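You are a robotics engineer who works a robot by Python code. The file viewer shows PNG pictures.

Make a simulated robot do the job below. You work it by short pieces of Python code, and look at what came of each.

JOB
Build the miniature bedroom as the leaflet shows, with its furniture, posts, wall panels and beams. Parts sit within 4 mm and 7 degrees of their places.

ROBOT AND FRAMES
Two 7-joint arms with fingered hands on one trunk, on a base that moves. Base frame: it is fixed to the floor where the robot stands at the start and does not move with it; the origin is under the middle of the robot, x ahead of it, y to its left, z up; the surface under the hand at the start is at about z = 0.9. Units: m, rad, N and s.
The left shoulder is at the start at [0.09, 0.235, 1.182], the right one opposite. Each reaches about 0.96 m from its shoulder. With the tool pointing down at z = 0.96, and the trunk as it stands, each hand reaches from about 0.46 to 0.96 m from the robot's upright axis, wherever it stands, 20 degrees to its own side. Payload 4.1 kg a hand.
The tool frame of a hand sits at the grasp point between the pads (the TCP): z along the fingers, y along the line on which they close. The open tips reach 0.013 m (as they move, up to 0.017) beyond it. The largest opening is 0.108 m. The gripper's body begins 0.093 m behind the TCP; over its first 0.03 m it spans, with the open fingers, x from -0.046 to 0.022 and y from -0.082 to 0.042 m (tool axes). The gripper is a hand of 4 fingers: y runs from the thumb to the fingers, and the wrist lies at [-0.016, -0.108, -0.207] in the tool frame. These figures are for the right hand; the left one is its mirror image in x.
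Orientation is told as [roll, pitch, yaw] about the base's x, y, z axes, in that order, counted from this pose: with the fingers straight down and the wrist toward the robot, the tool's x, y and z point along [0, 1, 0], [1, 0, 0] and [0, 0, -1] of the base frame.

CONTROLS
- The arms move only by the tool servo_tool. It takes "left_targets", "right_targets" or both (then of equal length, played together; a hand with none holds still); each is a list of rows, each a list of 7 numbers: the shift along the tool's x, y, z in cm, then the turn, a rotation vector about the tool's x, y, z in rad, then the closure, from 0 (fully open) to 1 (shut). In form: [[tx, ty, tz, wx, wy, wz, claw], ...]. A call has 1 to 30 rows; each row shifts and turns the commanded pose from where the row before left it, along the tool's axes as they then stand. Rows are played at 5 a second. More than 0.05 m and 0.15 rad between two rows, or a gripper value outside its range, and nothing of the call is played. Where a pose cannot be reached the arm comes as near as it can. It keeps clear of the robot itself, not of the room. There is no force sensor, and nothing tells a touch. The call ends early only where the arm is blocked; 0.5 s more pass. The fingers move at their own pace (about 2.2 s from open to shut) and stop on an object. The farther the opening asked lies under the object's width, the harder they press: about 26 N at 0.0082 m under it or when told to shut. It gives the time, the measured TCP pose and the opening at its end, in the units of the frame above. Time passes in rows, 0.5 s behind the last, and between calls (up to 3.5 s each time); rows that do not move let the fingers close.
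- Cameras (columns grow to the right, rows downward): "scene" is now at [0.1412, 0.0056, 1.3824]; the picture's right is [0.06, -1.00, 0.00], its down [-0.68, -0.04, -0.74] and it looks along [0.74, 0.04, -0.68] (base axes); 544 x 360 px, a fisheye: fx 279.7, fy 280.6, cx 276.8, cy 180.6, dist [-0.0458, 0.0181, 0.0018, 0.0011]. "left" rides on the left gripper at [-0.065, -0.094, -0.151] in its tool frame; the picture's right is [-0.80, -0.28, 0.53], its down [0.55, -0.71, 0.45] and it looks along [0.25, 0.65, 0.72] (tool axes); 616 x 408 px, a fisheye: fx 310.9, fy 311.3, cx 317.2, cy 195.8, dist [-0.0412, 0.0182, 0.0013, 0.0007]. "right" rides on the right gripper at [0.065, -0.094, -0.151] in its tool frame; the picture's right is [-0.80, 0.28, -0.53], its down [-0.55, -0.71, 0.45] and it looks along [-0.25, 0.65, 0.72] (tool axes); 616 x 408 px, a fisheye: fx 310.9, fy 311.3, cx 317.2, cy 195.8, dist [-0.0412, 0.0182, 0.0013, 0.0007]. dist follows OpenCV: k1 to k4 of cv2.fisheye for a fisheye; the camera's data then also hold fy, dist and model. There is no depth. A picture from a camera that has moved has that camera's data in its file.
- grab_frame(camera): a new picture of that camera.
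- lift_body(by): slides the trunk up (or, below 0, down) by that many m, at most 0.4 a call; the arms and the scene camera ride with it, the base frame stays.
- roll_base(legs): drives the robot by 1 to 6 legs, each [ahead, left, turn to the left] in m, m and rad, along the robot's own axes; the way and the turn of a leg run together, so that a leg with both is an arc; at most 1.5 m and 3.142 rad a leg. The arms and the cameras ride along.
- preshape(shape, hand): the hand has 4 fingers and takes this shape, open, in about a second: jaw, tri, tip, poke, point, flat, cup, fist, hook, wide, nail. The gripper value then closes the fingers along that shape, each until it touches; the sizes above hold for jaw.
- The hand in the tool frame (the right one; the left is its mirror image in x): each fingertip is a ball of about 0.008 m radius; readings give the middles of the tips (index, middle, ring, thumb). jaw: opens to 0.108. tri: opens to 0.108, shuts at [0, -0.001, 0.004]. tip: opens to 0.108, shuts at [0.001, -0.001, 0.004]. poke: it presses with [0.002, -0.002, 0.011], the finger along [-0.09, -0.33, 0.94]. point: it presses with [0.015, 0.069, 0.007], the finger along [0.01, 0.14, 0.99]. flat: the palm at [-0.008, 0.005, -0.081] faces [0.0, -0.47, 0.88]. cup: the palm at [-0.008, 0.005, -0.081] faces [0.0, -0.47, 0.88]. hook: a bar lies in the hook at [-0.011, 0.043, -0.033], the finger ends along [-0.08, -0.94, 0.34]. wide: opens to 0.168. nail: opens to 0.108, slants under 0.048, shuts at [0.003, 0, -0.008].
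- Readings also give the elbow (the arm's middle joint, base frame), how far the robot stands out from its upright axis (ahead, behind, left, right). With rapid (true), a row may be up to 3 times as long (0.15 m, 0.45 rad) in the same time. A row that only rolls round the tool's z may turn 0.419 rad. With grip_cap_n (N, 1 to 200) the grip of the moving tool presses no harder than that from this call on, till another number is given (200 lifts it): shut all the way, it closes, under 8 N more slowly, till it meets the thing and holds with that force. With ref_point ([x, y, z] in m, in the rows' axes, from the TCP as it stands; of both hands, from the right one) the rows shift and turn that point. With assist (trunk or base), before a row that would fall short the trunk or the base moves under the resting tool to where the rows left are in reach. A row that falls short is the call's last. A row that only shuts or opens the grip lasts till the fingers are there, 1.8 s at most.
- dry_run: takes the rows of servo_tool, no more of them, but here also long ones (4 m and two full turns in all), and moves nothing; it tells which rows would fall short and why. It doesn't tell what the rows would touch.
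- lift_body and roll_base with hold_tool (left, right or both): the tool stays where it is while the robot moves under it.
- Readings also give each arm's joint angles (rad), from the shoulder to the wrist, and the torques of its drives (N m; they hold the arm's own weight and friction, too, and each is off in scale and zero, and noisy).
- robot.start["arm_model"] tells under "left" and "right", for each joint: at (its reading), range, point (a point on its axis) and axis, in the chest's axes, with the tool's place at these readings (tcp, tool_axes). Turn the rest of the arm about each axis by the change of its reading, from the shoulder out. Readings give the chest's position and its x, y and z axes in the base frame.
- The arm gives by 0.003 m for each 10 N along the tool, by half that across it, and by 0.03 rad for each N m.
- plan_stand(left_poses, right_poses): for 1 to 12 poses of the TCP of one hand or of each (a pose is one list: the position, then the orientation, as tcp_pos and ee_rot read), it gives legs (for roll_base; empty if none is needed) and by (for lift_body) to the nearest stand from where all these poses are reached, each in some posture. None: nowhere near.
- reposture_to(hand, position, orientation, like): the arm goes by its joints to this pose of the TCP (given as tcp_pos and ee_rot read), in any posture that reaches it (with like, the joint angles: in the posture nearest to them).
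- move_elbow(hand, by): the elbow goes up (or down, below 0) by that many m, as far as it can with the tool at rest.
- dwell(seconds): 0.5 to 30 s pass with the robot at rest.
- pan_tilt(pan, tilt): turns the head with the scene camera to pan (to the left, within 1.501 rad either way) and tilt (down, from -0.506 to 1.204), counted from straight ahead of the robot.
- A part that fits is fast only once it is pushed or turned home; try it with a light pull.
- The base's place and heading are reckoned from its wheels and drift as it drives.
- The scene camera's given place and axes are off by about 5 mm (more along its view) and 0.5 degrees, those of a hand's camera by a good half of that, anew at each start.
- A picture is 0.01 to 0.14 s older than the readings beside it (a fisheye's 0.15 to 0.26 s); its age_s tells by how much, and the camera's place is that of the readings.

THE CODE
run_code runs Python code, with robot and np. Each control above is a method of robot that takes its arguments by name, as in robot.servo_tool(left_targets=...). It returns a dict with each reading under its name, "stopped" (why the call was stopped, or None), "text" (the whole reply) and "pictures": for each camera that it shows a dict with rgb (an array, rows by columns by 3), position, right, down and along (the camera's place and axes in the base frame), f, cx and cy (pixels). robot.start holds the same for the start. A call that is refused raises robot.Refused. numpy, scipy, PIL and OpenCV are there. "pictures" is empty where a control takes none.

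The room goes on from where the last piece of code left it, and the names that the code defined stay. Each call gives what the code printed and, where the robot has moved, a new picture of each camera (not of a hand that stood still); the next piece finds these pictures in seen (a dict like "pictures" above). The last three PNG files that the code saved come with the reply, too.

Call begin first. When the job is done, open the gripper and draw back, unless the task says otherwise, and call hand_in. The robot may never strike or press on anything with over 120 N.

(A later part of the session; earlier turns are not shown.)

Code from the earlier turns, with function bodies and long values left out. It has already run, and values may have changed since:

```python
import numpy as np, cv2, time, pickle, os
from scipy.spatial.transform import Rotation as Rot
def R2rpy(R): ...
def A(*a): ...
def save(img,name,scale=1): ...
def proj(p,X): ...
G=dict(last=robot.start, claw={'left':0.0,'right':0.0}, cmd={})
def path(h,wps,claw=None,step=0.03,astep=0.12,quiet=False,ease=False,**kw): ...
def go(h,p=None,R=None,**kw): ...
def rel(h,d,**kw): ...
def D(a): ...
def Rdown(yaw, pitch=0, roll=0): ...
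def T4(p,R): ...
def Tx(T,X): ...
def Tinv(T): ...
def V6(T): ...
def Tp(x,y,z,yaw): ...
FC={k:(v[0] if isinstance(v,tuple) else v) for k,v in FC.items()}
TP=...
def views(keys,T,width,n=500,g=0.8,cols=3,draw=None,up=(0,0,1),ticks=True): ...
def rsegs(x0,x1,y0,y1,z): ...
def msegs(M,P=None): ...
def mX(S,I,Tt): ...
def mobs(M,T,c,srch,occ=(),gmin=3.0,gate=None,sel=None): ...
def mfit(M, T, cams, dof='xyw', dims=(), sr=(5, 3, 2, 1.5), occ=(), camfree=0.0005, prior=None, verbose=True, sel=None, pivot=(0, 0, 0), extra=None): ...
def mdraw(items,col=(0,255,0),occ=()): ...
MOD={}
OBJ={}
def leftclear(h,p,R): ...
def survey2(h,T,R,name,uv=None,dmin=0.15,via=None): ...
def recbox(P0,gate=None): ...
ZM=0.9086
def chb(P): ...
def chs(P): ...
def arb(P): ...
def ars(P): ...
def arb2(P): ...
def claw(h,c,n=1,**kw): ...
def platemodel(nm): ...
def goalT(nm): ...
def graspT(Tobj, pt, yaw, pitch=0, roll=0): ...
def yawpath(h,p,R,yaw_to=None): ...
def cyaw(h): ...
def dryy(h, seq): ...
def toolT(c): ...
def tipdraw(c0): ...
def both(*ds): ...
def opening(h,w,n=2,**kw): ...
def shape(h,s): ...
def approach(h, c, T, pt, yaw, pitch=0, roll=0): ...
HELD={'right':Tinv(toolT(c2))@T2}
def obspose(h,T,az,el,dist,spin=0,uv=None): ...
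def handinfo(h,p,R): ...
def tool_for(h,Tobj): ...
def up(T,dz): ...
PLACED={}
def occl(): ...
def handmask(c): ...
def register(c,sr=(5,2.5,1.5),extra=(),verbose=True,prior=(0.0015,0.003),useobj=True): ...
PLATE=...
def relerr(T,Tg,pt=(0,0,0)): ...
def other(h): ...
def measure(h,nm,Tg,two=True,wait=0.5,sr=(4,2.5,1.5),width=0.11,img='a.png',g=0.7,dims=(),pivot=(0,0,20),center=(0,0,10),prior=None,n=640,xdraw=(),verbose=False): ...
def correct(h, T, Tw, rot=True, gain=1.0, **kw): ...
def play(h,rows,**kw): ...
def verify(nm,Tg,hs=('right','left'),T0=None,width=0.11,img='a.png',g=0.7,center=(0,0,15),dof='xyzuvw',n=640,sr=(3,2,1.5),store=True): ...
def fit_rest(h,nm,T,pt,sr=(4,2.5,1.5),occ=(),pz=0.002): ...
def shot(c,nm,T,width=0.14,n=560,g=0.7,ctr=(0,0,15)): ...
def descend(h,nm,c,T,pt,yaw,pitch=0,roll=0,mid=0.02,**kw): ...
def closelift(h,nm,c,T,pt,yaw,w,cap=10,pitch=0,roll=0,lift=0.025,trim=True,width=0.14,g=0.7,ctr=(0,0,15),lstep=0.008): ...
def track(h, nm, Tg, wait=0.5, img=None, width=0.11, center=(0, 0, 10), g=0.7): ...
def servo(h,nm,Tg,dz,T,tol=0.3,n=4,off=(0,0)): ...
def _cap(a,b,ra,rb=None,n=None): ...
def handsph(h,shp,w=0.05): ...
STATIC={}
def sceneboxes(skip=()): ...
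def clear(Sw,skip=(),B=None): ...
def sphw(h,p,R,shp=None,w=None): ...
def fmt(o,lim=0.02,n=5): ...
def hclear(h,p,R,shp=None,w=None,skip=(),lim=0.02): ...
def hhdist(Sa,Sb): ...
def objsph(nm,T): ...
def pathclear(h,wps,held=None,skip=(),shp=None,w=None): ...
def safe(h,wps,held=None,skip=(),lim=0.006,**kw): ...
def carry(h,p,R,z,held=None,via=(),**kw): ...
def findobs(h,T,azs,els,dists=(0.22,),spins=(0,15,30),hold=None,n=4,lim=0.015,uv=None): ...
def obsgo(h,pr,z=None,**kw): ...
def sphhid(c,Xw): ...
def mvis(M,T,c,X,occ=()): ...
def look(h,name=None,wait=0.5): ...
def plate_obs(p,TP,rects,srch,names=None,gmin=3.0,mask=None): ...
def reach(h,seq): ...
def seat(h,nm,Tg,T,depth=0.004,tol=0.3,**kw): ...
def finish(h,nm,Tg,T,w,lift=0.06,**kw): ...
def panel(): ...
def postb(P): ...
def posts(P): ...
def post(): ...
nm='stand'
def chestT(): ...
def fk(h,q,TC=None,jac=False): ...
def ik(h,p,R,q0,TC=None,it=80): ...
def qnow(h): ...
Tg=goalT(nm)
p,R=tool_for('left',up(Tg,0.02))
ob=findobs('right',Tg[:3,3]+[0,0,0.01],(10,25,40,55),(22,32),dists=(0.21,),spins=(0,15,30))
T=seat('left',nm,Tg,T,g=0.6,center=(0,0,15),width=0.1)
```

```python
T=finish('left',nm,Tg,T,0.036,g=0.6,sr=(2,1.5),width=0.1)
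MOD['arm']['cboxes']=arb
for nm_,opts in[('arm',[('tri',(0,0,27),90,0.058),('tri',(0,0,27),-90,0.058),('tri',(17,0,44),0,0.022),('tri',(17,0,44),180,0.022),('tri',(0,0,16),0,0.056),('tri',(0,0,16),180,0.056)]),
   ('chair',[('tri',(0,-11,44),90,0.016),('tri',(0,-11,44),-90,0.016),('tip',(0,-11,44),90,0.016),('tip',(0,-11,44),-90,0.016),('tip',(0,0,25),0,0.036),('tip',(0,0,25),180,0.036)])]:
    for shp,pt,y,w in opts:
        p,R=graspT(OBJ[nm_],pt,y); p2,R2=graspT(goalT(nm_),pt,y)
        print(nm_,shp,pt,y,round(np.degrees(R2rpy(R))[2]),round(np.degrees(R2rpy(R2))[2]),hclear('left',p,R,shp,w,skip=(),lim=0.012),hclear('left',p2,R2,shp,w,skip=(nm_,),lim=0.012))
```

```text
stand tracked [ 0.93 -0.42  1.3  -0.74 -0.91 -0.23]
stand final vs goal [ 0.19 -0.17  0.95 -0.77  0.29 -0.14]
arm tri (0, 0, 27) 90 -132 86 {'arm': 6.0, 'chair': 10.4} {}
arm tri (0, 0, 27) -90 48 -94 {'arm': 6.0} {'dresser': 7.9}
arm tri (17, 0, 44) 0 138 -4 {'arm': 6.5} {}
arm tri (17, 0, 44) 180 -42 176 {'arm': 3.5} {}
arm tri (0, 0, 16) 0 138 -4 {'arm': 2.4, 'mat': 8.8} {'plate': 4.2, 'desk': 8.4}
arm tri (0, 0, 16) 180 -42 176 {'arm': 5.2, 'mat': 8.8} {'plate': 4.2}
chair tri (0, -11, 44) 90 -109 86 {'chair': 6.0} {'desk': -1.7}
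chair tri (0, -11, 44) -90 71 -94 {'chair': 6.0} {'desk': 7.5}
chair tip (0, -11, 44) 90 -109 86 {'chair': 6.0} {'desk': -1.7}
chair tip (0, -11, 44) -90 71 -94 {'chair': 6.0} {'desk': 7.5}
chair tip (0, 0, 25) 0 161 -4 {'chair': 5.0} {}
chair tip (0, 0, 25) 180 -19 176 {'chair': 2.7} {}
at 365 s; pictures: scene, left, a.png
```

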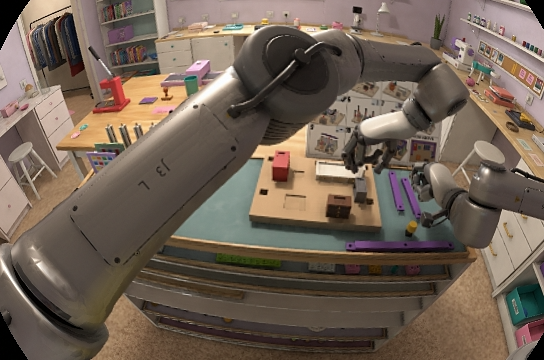

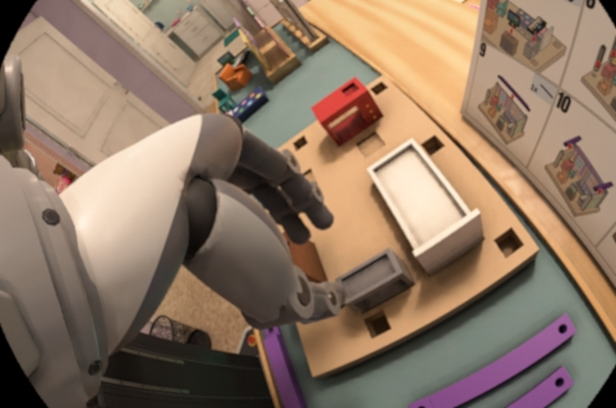

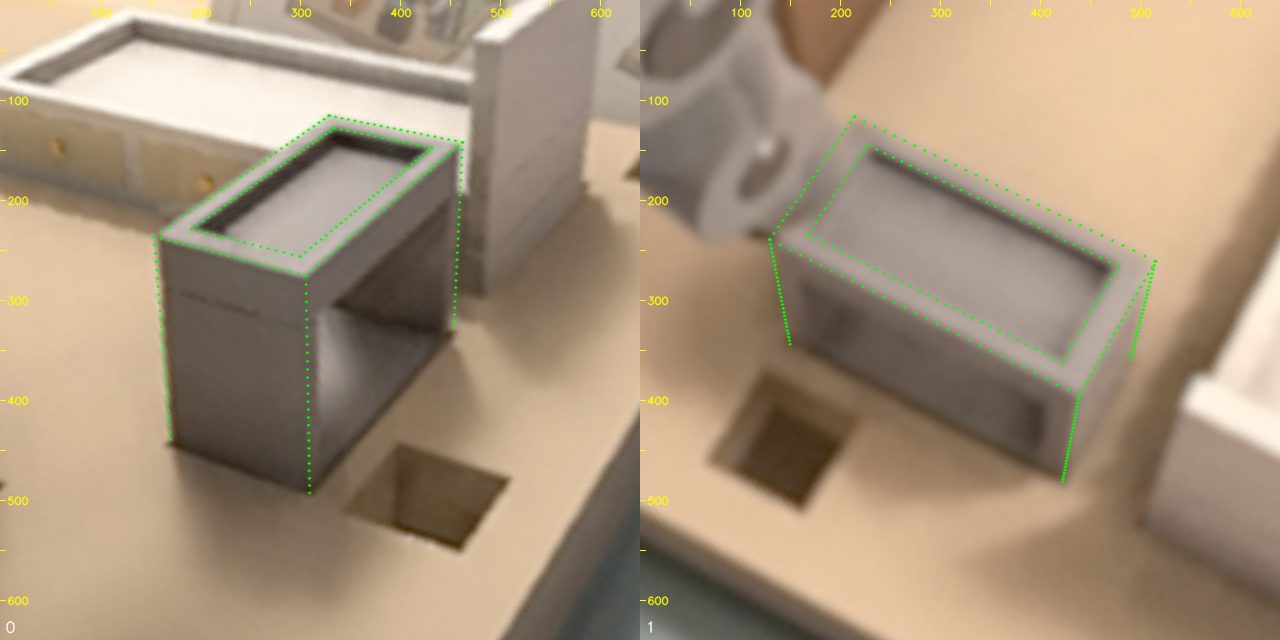

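```python
MOD['stand']['P']['h']=39; PLACED['stand']=goalT('stand')@Tp(0.0002,-0.0001,0,D(-0.1))
safe('right',[((0.58,-0.34,1.02),None),((0.56,-0.42,1.06),Rdown(-20,-15))])
nm='chair'; pt=(0,-1,25.5); yw=0
p,R=graspT(OBJ[nm],pt,yw)
print(hclear('left',p,R,'tri',0.038,skip=(nm,)))
safe('left',[((0.59,-0.12,1.07),None),(A(p[0],p[1],1.07),R)])
opening('left',0.039)
safe('left',[(p+[0,0,0.04],R,0.015)])
c,T=fit_rest('left',nm,OBJ[nm],pt)
c,T=descend('left',nm,c,T,pt,yw,mid=0.03)
save(shot(c,nm,T,0.11,700,g=0.6),'a.png')
```

```text
right clear {}
right pos [ 0.5583 -0.4175  1.0568] rpy(deg) [  0.7 -15.1 -20.1] w 0.0000 | err mm [-1.7  2.5 -3.2] deg [ 0.6 -0.3  0.1]
{'mat': 16.9}
left clear {}
left pos [0.5017 0.3397 1.0682] rpy(deg) [  0.1   0.3 161.1] w 0.0357 | err mm [ 0.1 -0.5 -1.8] deg [-0.2 -0.2 -0.4]
left clear {'chair': 11.6}
left pos [0.5041 0.3399 0.9746] rpy(deg) [ -0.1  -0.1 161. ] w 0.0393 | err mm [ 2.5 -0.3 -2.4] deg [ 0.1  0.  -0.4]
fit [501.2 338.9 907. ] [  0.    0.  162.3] sd {'x': 0.55, 'y': 0.15, 'z': 1.0, 'w': 0.49} {} n/med [(119, 0.26)]
  grasp point in tool [ 1.7  1.9 38.3]
fit [500.4 337.  907.7] [  0.    0.  165.7] sd {'x': 1.11, 'y': 0.22, 'z': 1.3, 'w': 0.6} {} n/med [(58, 0.29)]
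  grasp point in tool [1.1 1.8 0.8]
  tips in obj [[25.2, -12.1, 26.2], [24.9, 5.4, 26.2], [-8.7, 25.5, 89.6], [-29.3, 1.9, 26.9]]
at 377 s; pictures: scene, right, left, a.png
```

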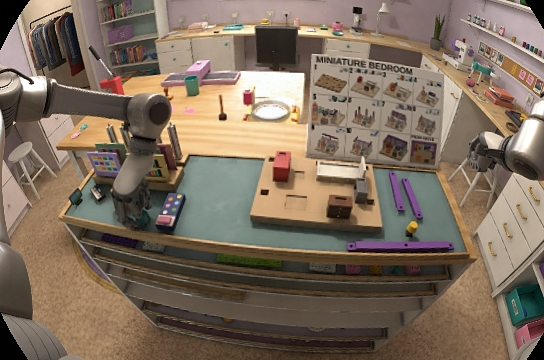

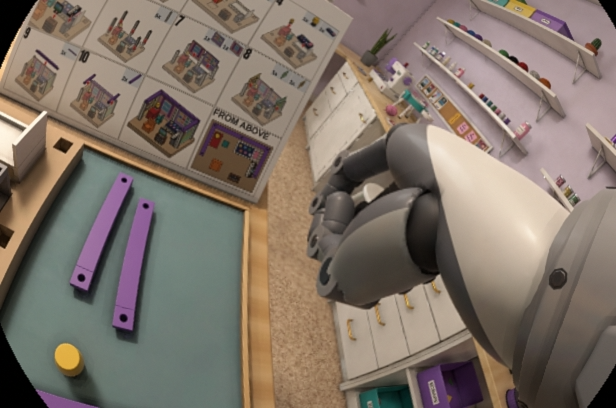

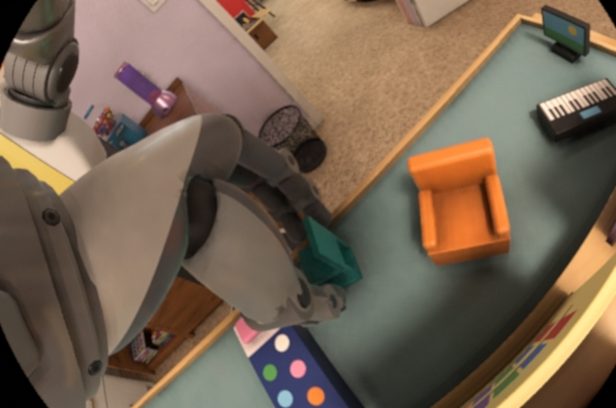

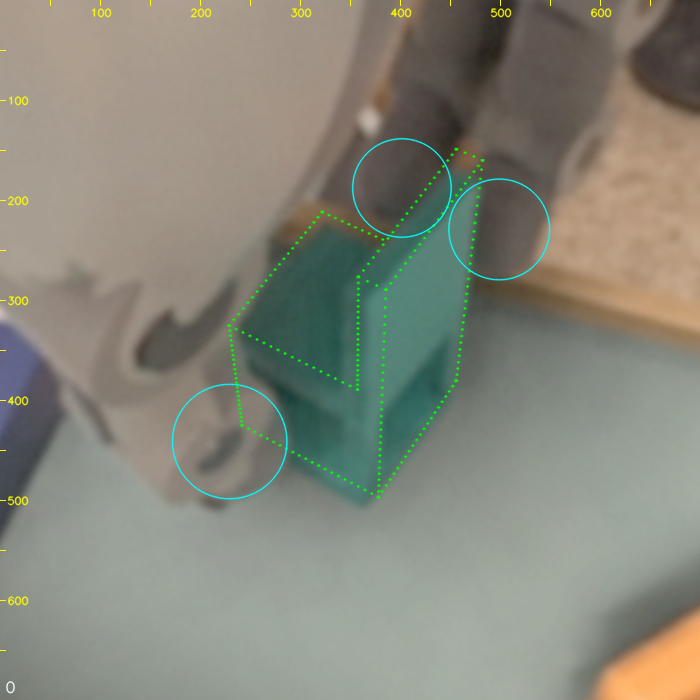

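```python
lib10=r'''
def mscore(M,T,cams,occ=(),sel=None):
    s=0
    for c in cams:
        ob=mobs(M,T,c,1.2,occ,sel=sel)
        if len(ob):
            e=((proj(c,Tx(T,mX(msegs(M),ob[:,0].astype(int),ob[:,1])))-ob[:,2:4])*ob[:,4:6]).sum(1); s+=(ob[:,6]*np.exp(-0.5*(e/0.5)**2)).sum()
    return s
def mmulti(M,T,cams,dof,n=10,sp=0.0015,sa=0.0,verbose=True,**kw):
    rng=np.random.default_rng(1); res=[]; kw.setdefault('sr',(2.5,1.5)); pv=np.array(kw.get('pivot',(0,0,0)))*0.001
    for i in range(n):
        T0=T.copy()
        if i:
            w=rng.normal(0,sa,3)*[d in dof for d in 'uvw']; Rr=Rot.from_rotvec(w).as_matrix(); P=Tx(T,pv)
            T0=T4(P+Rr@(T[:3,3]-P)+rng.normal(0,sp,3)*[d in dof for d in 'xyz'],Rr@T[:3,:3])
        T1=mfit(M,T0,cams,dof,verbose=False,**kw); res.append((mscore(M,T1,G['fitcams'],kw.get('occ',()),kw.get('sel')),T1,G['fitcams']))
    res.sort(key=lambda r:-r[0]); T1=res[0][1]; G['fitcams']=res[0][2]
    if verbose: print('multi',[round(r[0]) for r in res],np.round(T1[:3,3]*1000,1),np.round(np.degrees(Rot.from_matrix(T1[:3,:3]).as_euler('xyz')),1))
    return T1
'''
open('lib10.py','w').write(lib10); exec(lib10)
MOD['chair']['gate']=lambda c:c[1]>1.25*c[0]
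T=mmulti(MOD['chair'],OBJ['chair'],[c],'xyzw',n=16,sp=0.002,camfree=0,prior=[0.003]*2+[0.002]+[.02]*3)
print('tips in obj',np.round(Tx(Tinv(T)@toolT(c),c['ft'])*1000,1).tolist())
save(shot(c,nm,T,0.11,700,g=0.6),'a.png')
```

```text
multi [50, 49, 49, 23, 23, 22, 22, 21, 21, 21, 20, 18, 18, 18, 9, 8] [503.1 336.8 908.3] [  0.    0.  161.2]
tips in obj [[28.7, -9.4, 25.6], [27.1, 8.0, 25.6], [-8.1, 25.5, 89.0], [-26.7, 0.4, 26.3]]
at 377 s; pictures: a.png
```

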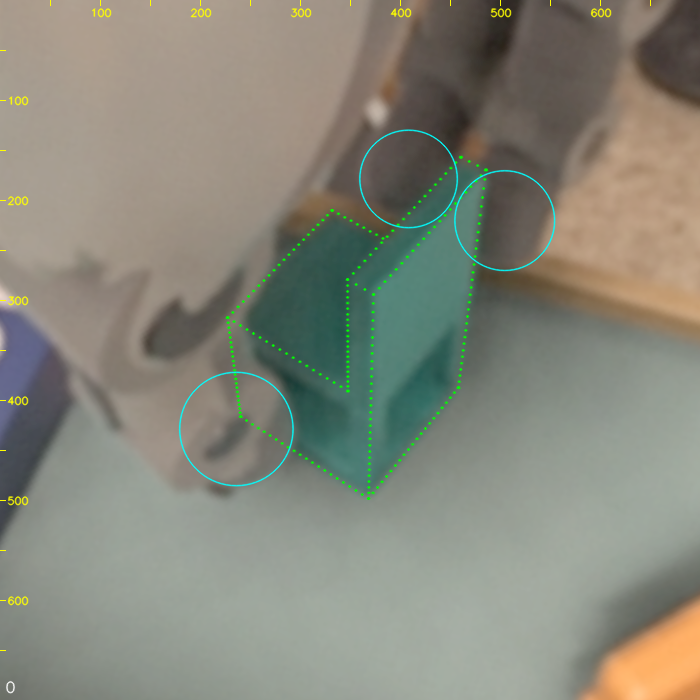

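```python
lib11=r'''
def fit_rest(h,nm,T,pt,occ=(),pz=0.002,n=12):
    c=look(h); c['mask']=handmask(c)
    T=mmulti(MOD[nm],T,[c],'xyzw',n=n,sp=0.0018,camfree=0,prior=[0.003]*2+[pz]+[.02]*3,occ=occ)
    print('  grasp point in tool',np.round(Tx(Tinv(toolT(c))@T,np.array(pt)*0.001)*1000-[0,0,3.7],1))
    return c,T
def closelift(h,nm,c,T,pt,yaw,w,cap=10,pitch=0,roll=0,lift=0.025,trim=True,width=0.14,g=0.7,ctr=(0,0,15),lstep=0.008,occ=()):
    Hn=Tinv(toolT(c))@T
    if trim:
        p,R=approach(h,c,T,pt,yaw,pitch,roll)
        if np.linalg.norm(p-G['cmd'][h][0])>0.0009: go(h,p,R,quiet=True); Hn=Tinv(T4(*graspT(T,pt,yaw,pitch,roll)))@T
    if G['last'][h+'_gripper_width']>w+0.010: opening(h,w+0.006,1)
    r=claw(h,1.0,3,grip_cap_n=cap); print('  width',r[h+'_gripper_width'])
    c1=look(h); c1['mask']=handmask(c1); T1=mmulti(MOD[nm],toolT(c1)@Hn,[c1],'xyzuvw',n=8,sp=0.001,camfree=0,prior=[0.002]*2+[0.001]+[.02]*3,pivot=pt,occ=occ)
    print('  tips in obj',np.round(Tx(Tinv(T1)@toolT(c1),c1['ft'])*1000,1).tolist())
    H0=Tinv(toolT(c1))@T1; HELD[h]=H0; ims=[shot(c1,nm,T1,width,g=g,ctr=ctr)]
    if lift:
        rel(h,[0,0,lift],step=lstep,quiet=True)
        c2=look(h); c2['mask']=handmask(c2); T2=mmulti(MOD[nm],toolT(c2)@H0,[c2],'xyzuvw',n=6,sp=0.0007,sa=0.02,camfree=0,prior=[0.001]*3+[.03]*3,pivot=pt,occ=occ)
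        HELD[h]=Tinv(toolT(c2))@T2; print('  slip',np.round(V6(Tinv(H0)@HELD[h])*([1000]*3+[57.3]*3),1),'width',G['last'][h+'_gripper_width'])
        ims.append(shot(c2,nm,T2,width,g=g,ctr=ctr))
    save(np.hstack(ims),'b.png')
def measure(h,nm,Tg,two=True,wait=0.5,sr=(2.5,1.5),width=0.11,img='a.png',g=0.7,pivot=(0,0,20),center=(0,0,10),prior=None,n=640,xdraw=(),verbose=False,multi=1,sp=0.001,sa=0.025,xocc=()):
    c=look(h,wait=wait); M=MOD[nm]; T=toolT(c)@HELD[h]
    cs=[register(c,extra=[(M,T)],verbose=verbose)]; T=toolT(cs[0])@HELD[h]
    if two: cs.append(register(look(other(h),wait=0),extra=[(M,T)],verbose=verbose))
    oc=occl()+[(PLATE,TP)]+list(xocc)
    T=mmulti(M,T,cs,'xyzuvw',n=multi,sp=sp,sa=sa,sr=sr,camfree=0.0005,prior=prior or [0.002]*3+[0.03]*3,occ=oc,pivot=pivot,verbose=multi>1)
    Hn=Tinv(toolT(cs[0]))@T; slip=V6(Tinv(HELD[h])@Hn)*([1000]*3+[57.3]*3); HELD[h]=Hn
    print(nm,'vs goal',np.round(relerr(T,Tg),2),'| slip',np.round(slip,1))
    G['meas']=(cs,T)
    if img: save(views(cs,Tx(T,np.array(center)*0.001),width,n=n,cols=2,g=g,draw=both(mdraw([(M,T)],occ=oc),mdraw([(PLATE,TP,(0,128,255))],occ=occl()+[(M,T)]),*xdraw)),img)
    return T
'''
open('lib11.py','w').write(lib11); exec(lib11)
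closelift('left',nm,c,T,pt,yw,0.026,cap=7,width=0.10,g=0.6,ctr=(0,0,25))
```

```text
width 0.0227
multi [39, 39, 38, 38, 38, 37, 16, 16] [502.4 337.8 907.8] [  0.3   0.2 161. ]
  tips in obj [[19.7, -10.0, 26.3], [18.7, 8.9, 25.9], [-5.6, 26.3, 102.3], [-19.6, -0.7, 27.9]]
multi [43, 43, 42, 41, 38, 36] [502.7 336.7 932.5] [ -0.4   1.  160.3]
  slip [-0.2 -0.4  0.3 -0.8  0.8 -0.8] width 0.023
at 383 s; pictures: scene, left, b.png
```

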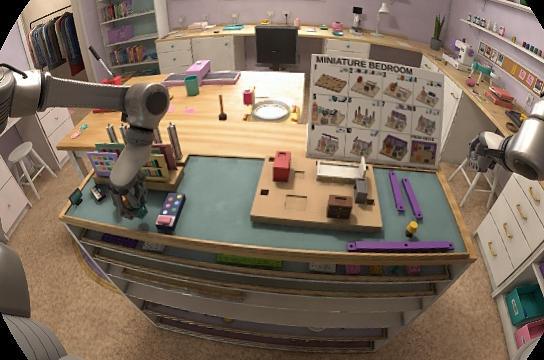

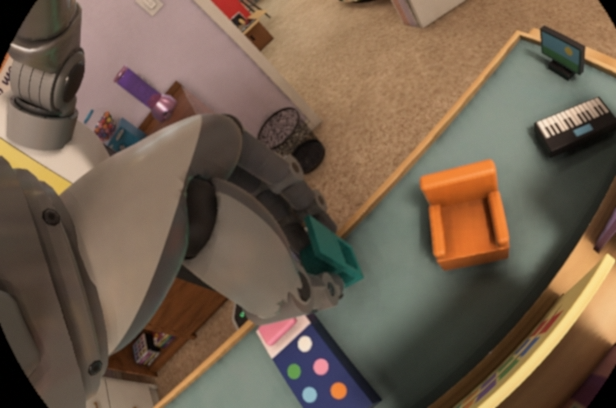

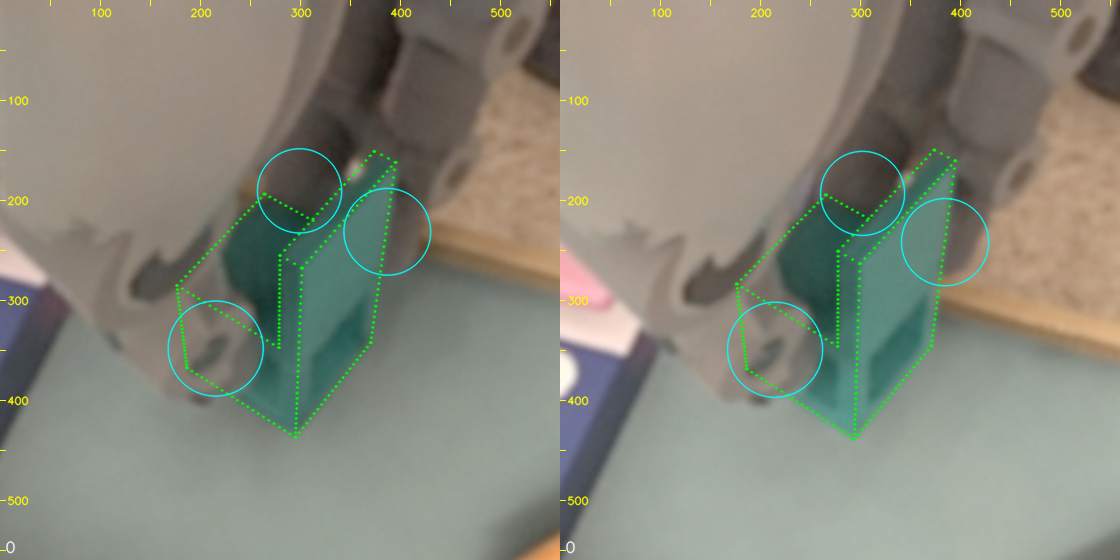

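```python
Tg=goalT(nm); p,R=tool_for('left',up(Tg,0.02))
carry('left',p,R,1.025,nm,via=[((0.55,0.2,1.025),Rdown(80))],step=0.02,astep=0.08)
ob=findobs('right',Tg[:3,3]+[0,0,0.015],(75,60,90,45),(28,36),dists=(0.22,),spins=(0,15,30))
```

```text
left clear {'desk': 8.5, 'held-desk': 12.7, 'held-plate': 16.0}
left pos [ 0.6623 -0.0272  0.9746] rpy(deg) [ 0.6 -0.5 -3. ] w 0.0222 | err mm [-1.8 -1.6 -4. ] deg [ 0.2  0.2 -0.1]
(75, 28, 0.22, 0) cl 26 hh 69 tcp [ 0.761 -0.123  0.969] rpy [  9. -35.  45.] wrist [ 0.65  -0.3    1.074] cam [ 0.613 -0.212  1.047] zmin 0.939
(75, 36, 0.22, 0) cl 30 hh 64 tcp [ 0.762 -0.119  0.978] rpy [  4. -28.  47.] wrist [ 0.656 -0.28   1.11 ] cam [ 0.618 -0.196  1.073] zmin 0.958
(60, 28, 0.22, 15) cl 31 hh 61 tcp [ 0.739 -0.131  0.997] rpy [ -6. -40.  46.] wrist [ 0.584 -0.282  1.088] cam [ 0.567 -0.193  1.047] zmin 0.966
(60, 36, 0.22, 0) cl 22 hh 69 tcp [ 0.734 -0.141  0.978] rpy [  4. -28.  32.] wrist [ 0.59 -0.27  1.11] cam [ 0.575 -0.179  1.073] zmin 0.958
at 393 s; pictures: scene, left
```

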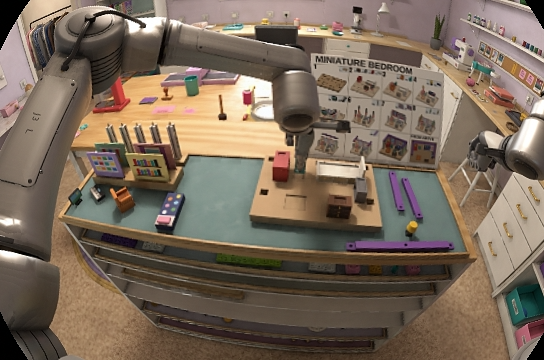

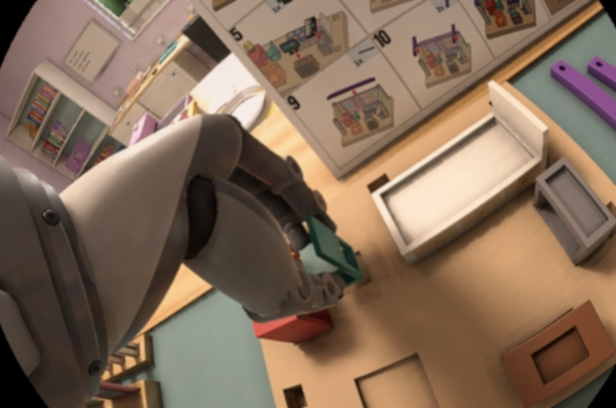

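```python
obsgo('right',ob[2]); print(qnow('right'))
T=measure('left',nm,Tg,verbose=True,width=0.09,g=0.7,center=(0,0,18),multi=6)
```

```text
right clear {}
right pos [ 0.7367 -0.1308  0.9987] rpy(deg) [ -6.  -39.8  45.7] w 0.0000 | err mm [-1.8  0.7  2.2] deg [ 0.4 -0.  -0.1]
[ 1.29   1.15  -1.33   1.672 -2.421  0.089 -2.334]
reg left n 64 628 med 0.19 dv [ 0.4 -0.  -1.2] [-0.1  -0.01  0.05]
reg right n 43 330 med 0.10 dv [-0.1  1.3  0.3] [ 0.13  0.06 -0.06]
multi [83, 82, 82, 82, 79, 69] [659.6 -26.4 947.2] [ 1.1  0.1 -3.5]
chair vs goal [-3.99 -2.2  18.63  1.14  0.09  0.7 ] | slip [-1.   0.   0.3  0.8 -0.1  0.9]
at 397 s; pictures: scene, right, a.png
```

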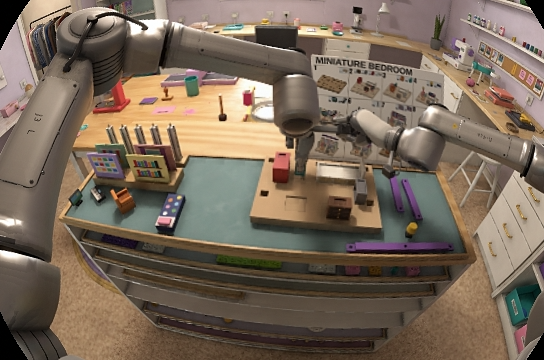

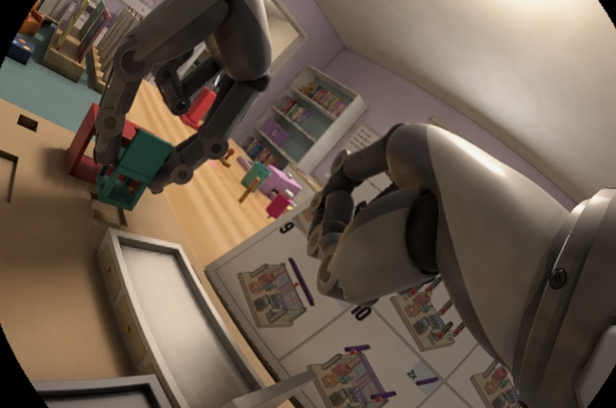

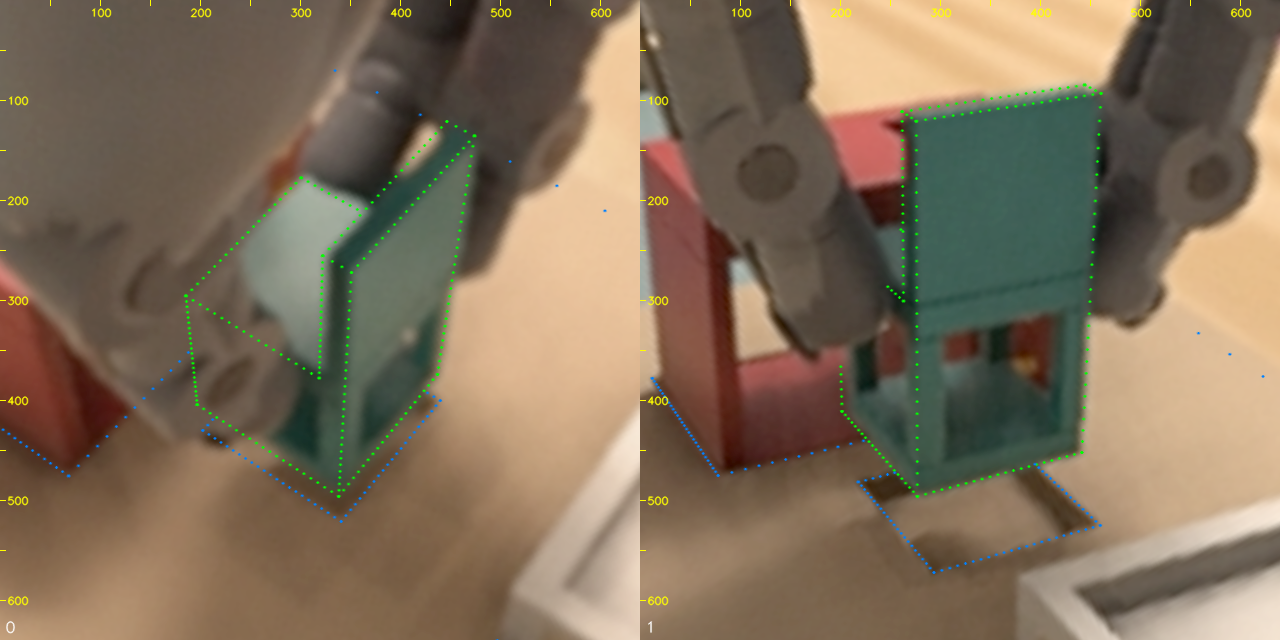

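```python
def hop(h,T,Tw,rot=False,dz=0.003):
    p,R=G['cmd'][h]
    if rot: dT=Tw@Tinv(T); p2=Tx(dT,p); R2=dT[:3,:3]@R
    else: p2=p+Tw[:3,3]-T[:3,3]; R2=R
    w=[(p2,R2,0.005)] if p[2]-p2[2]>0.0025 else [(p2+[0,0,dz],R2,0.005),(p2,R2,0.005)]
    return path(h,w,quiet=True)
def servo(h,nm,Tg,dz,T,tol=0.3,n=5,off=(0,0),rtol=0.5):
    Tw=up(Tg,dz)@Tp(off[0]*0.001,off[1]*0.001,0,0)
    for i in range(n):
        e=relerr(T,Tw); hop(h,T,Tw,rot=np.abs(e[3:]).max()>rtol)
        T=track(h,nm,Tg); e=relerr(T,Tw)
        if np.abs(e[:2]).max()<tol and abs(e[2])<1.0 and abs(e[5])<0.6: break
    return T
T=seat('left',nm,Tg,T,g=0.7,center=(0,0,18),width=0.09)
```

```text
chair vs goal [ 0.23  0.29 12.08 -0.11 -0.02  0.17] | slip [-0.3 -0.3  0.9 -0.1 -0.1  0.3]
chair tracked [ 0.5   0.32  6.24 -0.12 -0.02  0.18]
chair tracked [-0.2  -0.08  6.44 -0.12  0.02  0.18]
chair vs goal [-0.41  0.56  0.61  0.3   0.59  0.58] | slip [-0.3  0.3 -0.5  0.4  0.6  0.4]
at 402 s; pictures: scene, left, a.png
```

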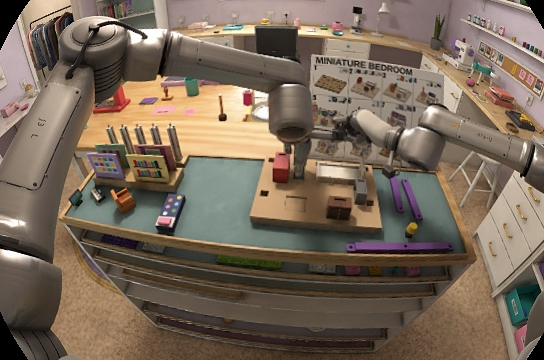

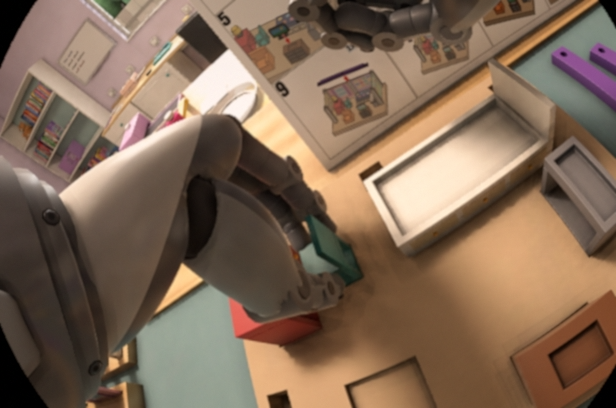

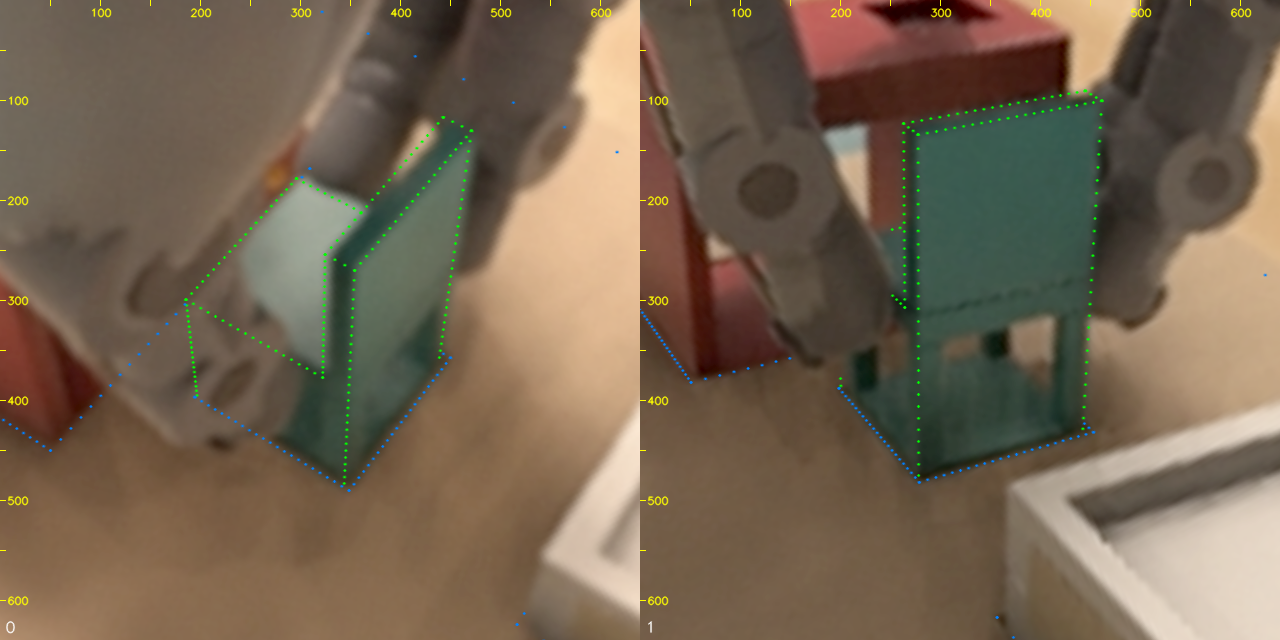

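```python
T=finish('left',nm,Tg,T,0.040,g=0.7,sr=(2,1.5),width=0.1,center=(0,0,22))
nm='arm'; pt=(0,0,28)
for yw in(90,-90):
    p,R=graspT(OBJ[nm],pt,yw); p2,R2=graspT(goalT(nm),pt,yw)
    mid=(p+p2)/2+[0,0,0.1]
    seq=[(A(0.56,0.3,1.08),Rdown(110)),(p+[0,0,.12],R),(p,R),(p+[0,0,.1],R),(mid,Rdown(157)),(p2+[0,0,.08],R2),(p2,R2)]
    print(yw,hclear('left',p,R,'tri',0.058,skip=(nm,)),hclear('left',p2,R2,'tri',0.058,skip=(nm,)),reach('left',seq))
```

```text
chair tracked [-0.45  0.48  0.11  0.32  0.57  0.59]
chair final vs goal [ 0.51  1.01  0.46  0.87  0.04 -0.24]
90 {} {'plate': 16.2, 'dresser': 18.2} ok
-90 {} {'dresser': 8.2, 'plate': 16.2} ok
at 407 s; pictures: scene, left, a.png
```

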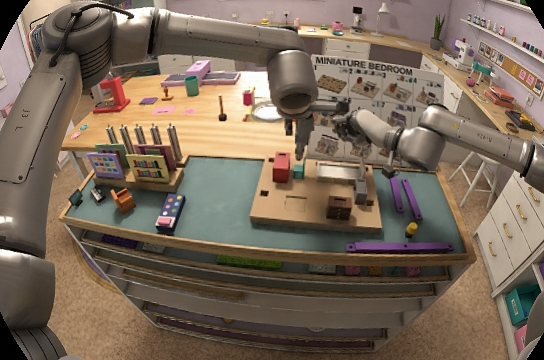

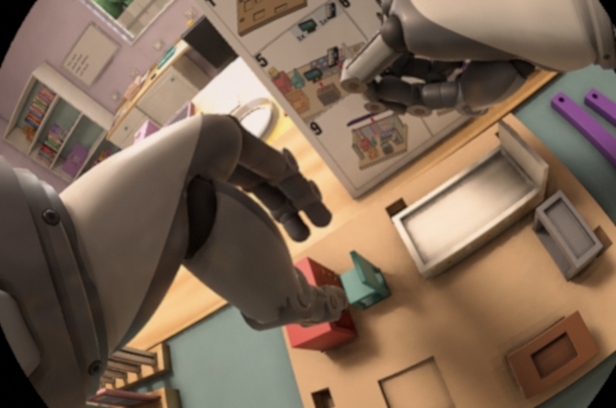

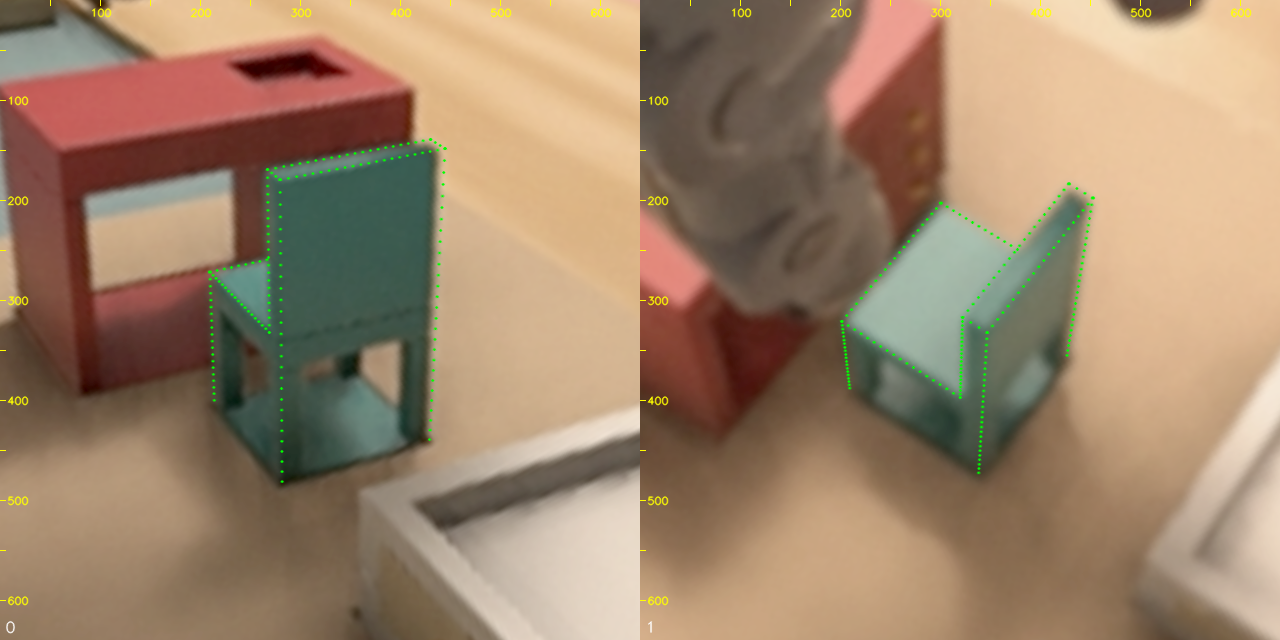

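```python
def upright(nm,Tg,cams=None,dof='xyw'):
    T0=PLACED.pop(nm); cs=cams or G['fitcams']
    T=mfit(MOD[nm],Tg,cs,dof,sr=(2,1.5),camfree=0.0005,prior=[0.0005]*3+[0.015]*3,occ=occl()+[(PLATE,TP)],verbose=False); PLACED[nm]=T; print(nm,'upright',np.round(relerr(T,Tg),2))
upright('chair',Tg)
safe('right',[((0.70,-0.19,1.05),None),((0.62,-0.32,1.07),Rdown(0,-25))])
yw=90; p,R=graspT(OBJ[nm],pt,yw)
safe('left',[((0.66,-0.02,1.08),None),(A(0.56,0.25,1.09),Rdown(110)),(A(p[0],p[1],1.09),R)])
opening('left',0.060)
safe('left',[(p+[0,0,0.04],R,0.015)])
c,T=fit_rest('left',nm,OBJ[nm],pt)
a=shot(c,nm,T,0.12,700,g=0.7)
c,T=descend('left',nm,c,T,pt,yw,mid=0.03)
save(np.hstack([a,shot(c,nm,T,0.12,700,g=0.7)]),'a.png')
```

```text
chair upright [ 0.52  0.66  0.    0.    0.   -0.08]
right clear {}
right pos [ 0.6171 -0.321   1.0684] rpy(deg) [  0.5 -25.   -0.2] w 0.0000 | err mm [-2.9 -1.  -1.6] deg [0.5 0.  0. ]
left clear {}
left pos [0.5487 0.4164 1.089 ] rpy(deg) [  -0.3   -0.1 -132.6] w 0.0386 | err mm [ 2.   0.4 -1. ] deg [ 0.2  0.3 -0.4]
left clear {'arm': 13.0}
left pos [0.5476 0.4161 0.9809] rpy(deg) [  -0.4   -0.1 -132.5] w 0.0567 | err mm [0.9 0.1 0. ] deg [ 0.2  0.3 -0.3]
multi [102, 102, 102, 102, 102, 102, 102, 90, 43, 42, 42, 41] [548.5 415.2 909.9] [  0.    0.  137.6]
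  grasp point in tool [ 1.7  0.1 39.8]
multi [76, 76, 73, 73, 72, 72, 72, 47, 43, 31, 20, 14] [549.6 415.9 910. ] [  0.    0.  137.8]
  grasp point in tool [-0.5  0.7 -0.3]
  tips in obj [[8.4, 37.1, 27.9], [-8.9, 37.4, 27.7], [-27.6, -7.9, 91.4], [-5.0, -37.2, 28.3]]
at 424 s; pictures: scene, right, left, a.png
```

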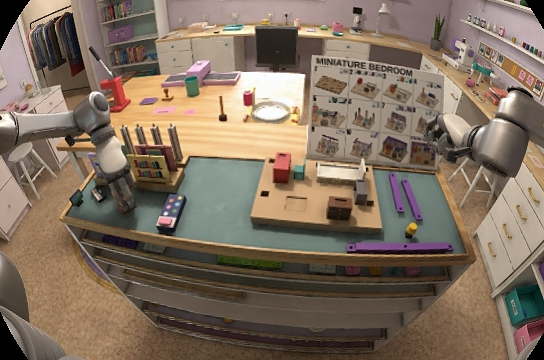

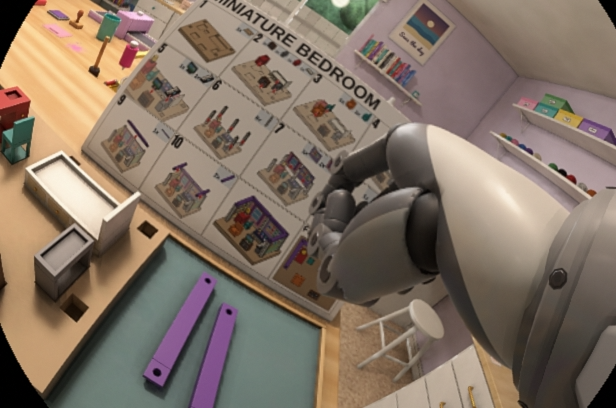

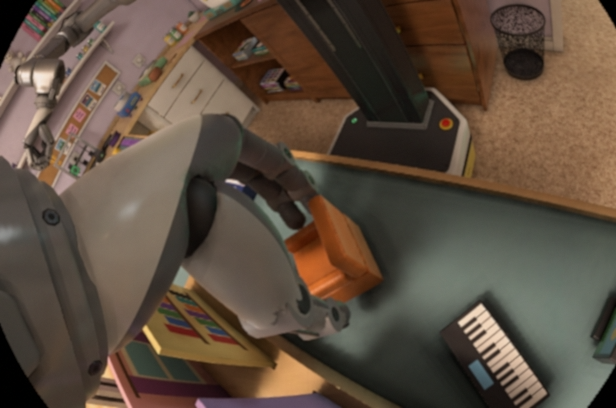

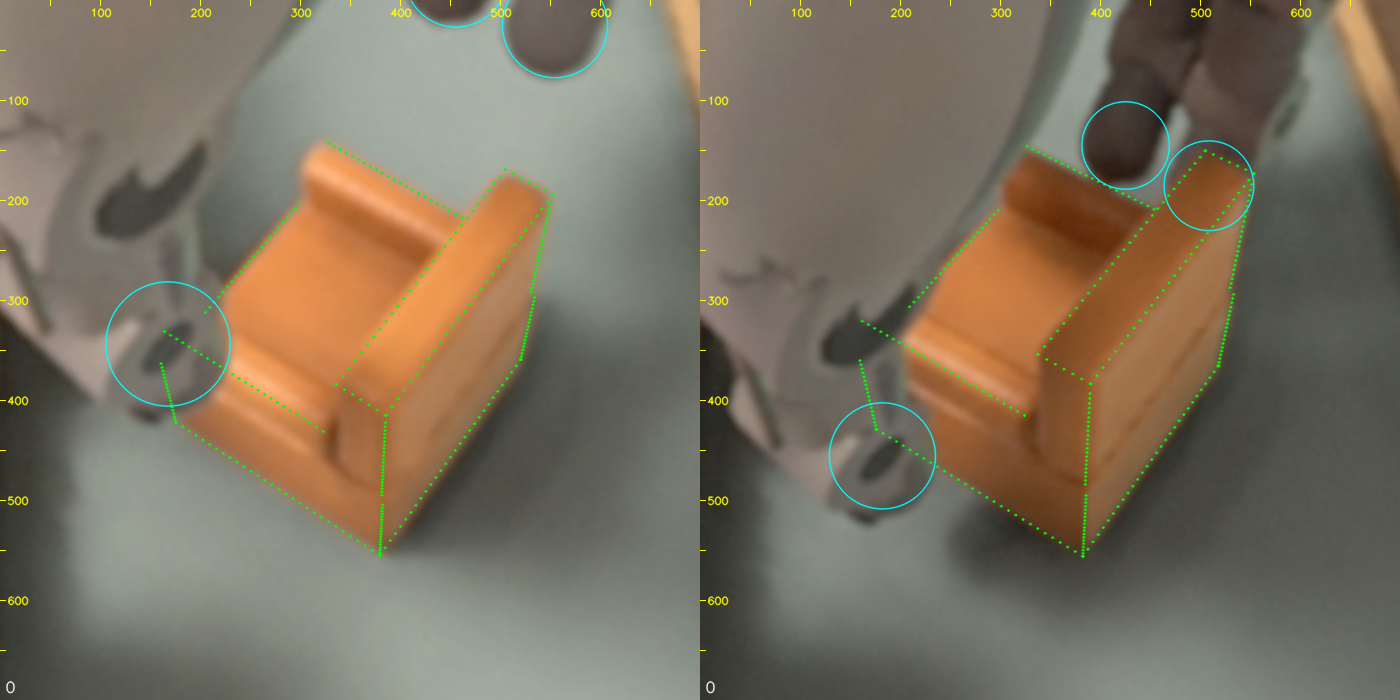

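```python
print(hclear('left',*G['cmd']['left'],skip=(nm,),lim=0.04))
closelift('left',nm,c,T,pt,yw,0.046,cap=10,width=0.12,g=0.7,ctr=(0,0,25))
Tg=goalT(nm); p,R=tool_for('left',up(Tg,0.02))
carry('left',p,R,1.035,nm,via=[((0.54,0.24,1.035),Rdown(157))],step=0.02,astep=0.08)
ob=findobs('right',Tg[:3,3]+[0,0,0.012],(15,30,0,45),(22,32),dists=(0.22,),spins=(0,15,30))
```

```text
{'mat': 21.0, 'purp': 31.7, 'rack': 32.0, 'yel': 35.9, 'kb': 39.7}
  width 0.041
multi [65, 65, 65, 65, 65, 64, 64, 64] [550.2 416.5 910.3] [ -0.7   0.1 137.7]
  tips in obj [[8.9, 28.1, 26.9], [-9.8, 29.1, 27.5], [-27.6, -4.7, 102.1], [-3.2, -28.9, 28.8]]
multi [67, 67, 66, 66, 65, 59] [549.8 416.4 933.4] [ -1.   -0.8 137.9]
  slip [ 0.4 -0.4 -0.  -0.2 -0.8  0.2] width 0.0399
left clear {'held-plate': 16.0}
left pos [ 0.5657 -0.0183  0.9774] rpy(deg) [ 0.8 -0.8 85.4] w 0.0414 | err mm [-1.7 -1.  -2.3] deg [ 0.1  0.1 -0.1]
(0, 22, 0.22, 0) cl 19 hh 72 tcp [ 0.496 -0.137  0.958] rpy [ 13. -40. -33.] wrist [ 0.286 -0.076  1.042] cam [ 0.364 -0.018  1.023] zmin 0.921
(0, 32, 0.22, 0) cl 21 hh 50 tcp [ 0.5   -0.137  0.971] rpy [  7. -31. -29.] wrist [ 0.308 -0.076  1.09 ] cam [ 0.381 -0.018  1.057] zmin 0.945
(45, 22, 0.22, 15) cl 23 hh 35 tcp [ 0.609 -0.144  0.987] rpy [ -4. -45.  30.] wrist [ 0.415 -0.255  1.057] cam [ 0.424 -0.162  1.023] zmin 0.953
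at 439 s; pictures: scene, left, b.png
```

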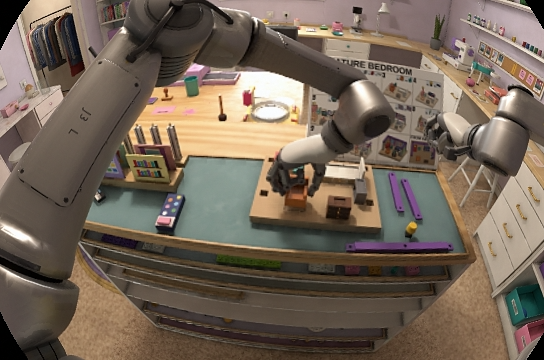

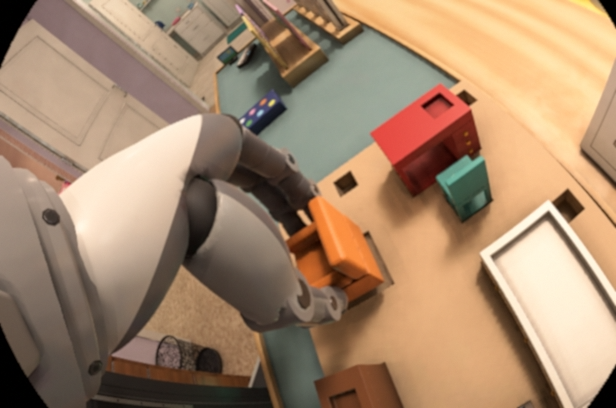

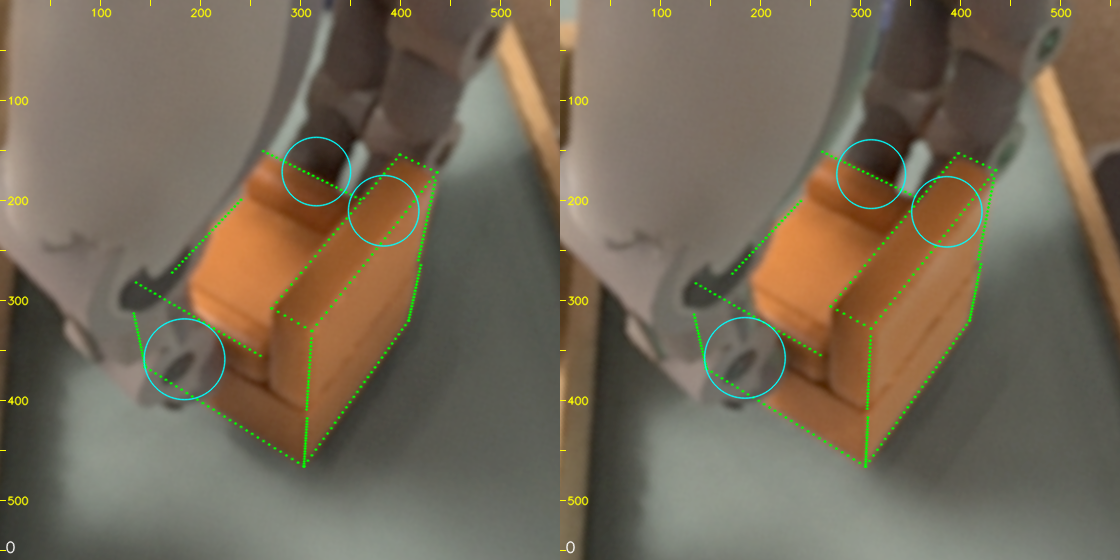

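```python
def ars(P):
    a,b,h,t,H,ha=P['a']/2,P['b']/2,P['h'],P['t'],P['H'],P['ha']; e=0.7
    S=rsegs(-a,a,-b,b,0)+[((-a,-b+P['w']+1,h),(-a,b-P['w']-1,h)),((a-e,-b+4,H-e),(a-e,b-4,H-e)),((a-t+e,-b+4,H-e),(a-t+e,b-4,H-e))]
    for y in(-1,1): S+=[((a,y*b,0),(a,y*b,h)),((-a,y*b,0),(-a,y*b,h)),((a-e,y*(b-e),h+3),(a-e,y*(b-e),H-4))]
    return S
MOD['arm']['segs']=ars
p_,R_=ob[1]
safe('right',[(p_+[0.02,-0.12,0.07],R_),(p_+[0,0,0.05],R_),(p_,R_)],lim=0.01); print(qnow('right'))
T=measure('left',nm,Tg,verbose=True,width=0.11,g=0.7,center=(0,0,20),multi=6)
```

```text
right clear {'OTHER': 16.7}
right pos [ 0.4963 -0.1344  0.9702] rpy(deg) [  7.2 -30.8 -29.3] w 0.0000 | err mm [-3.7  2.8 -0.5] deg [ 0.5  0.  -0. ]
[ 2.208  0.311 -2.201  2.353 -2.126  1.63  -0.068]
reg left n 63 481 med 0.13 dv [-1.4  0.3  0.9] [-0.08  0.16  0.19]
reg right n 47 459 med 0.06 dv [-0.8  0.3  0.3] [0.02 0.18 0.  ]
multi [101, 100, 100, 100, 99, 89] [567.1 -17.9 947.8] [ 0.5 -0.2 -4.9]
arm vs goal [-0.79 -0.48 19.17  0.52 -0.23 -0.7 ] | slip [ 0.2 -0.   0.6  0.6 -0.3 -0.5]
at 444 s; pictures: scene, right, a.png
```

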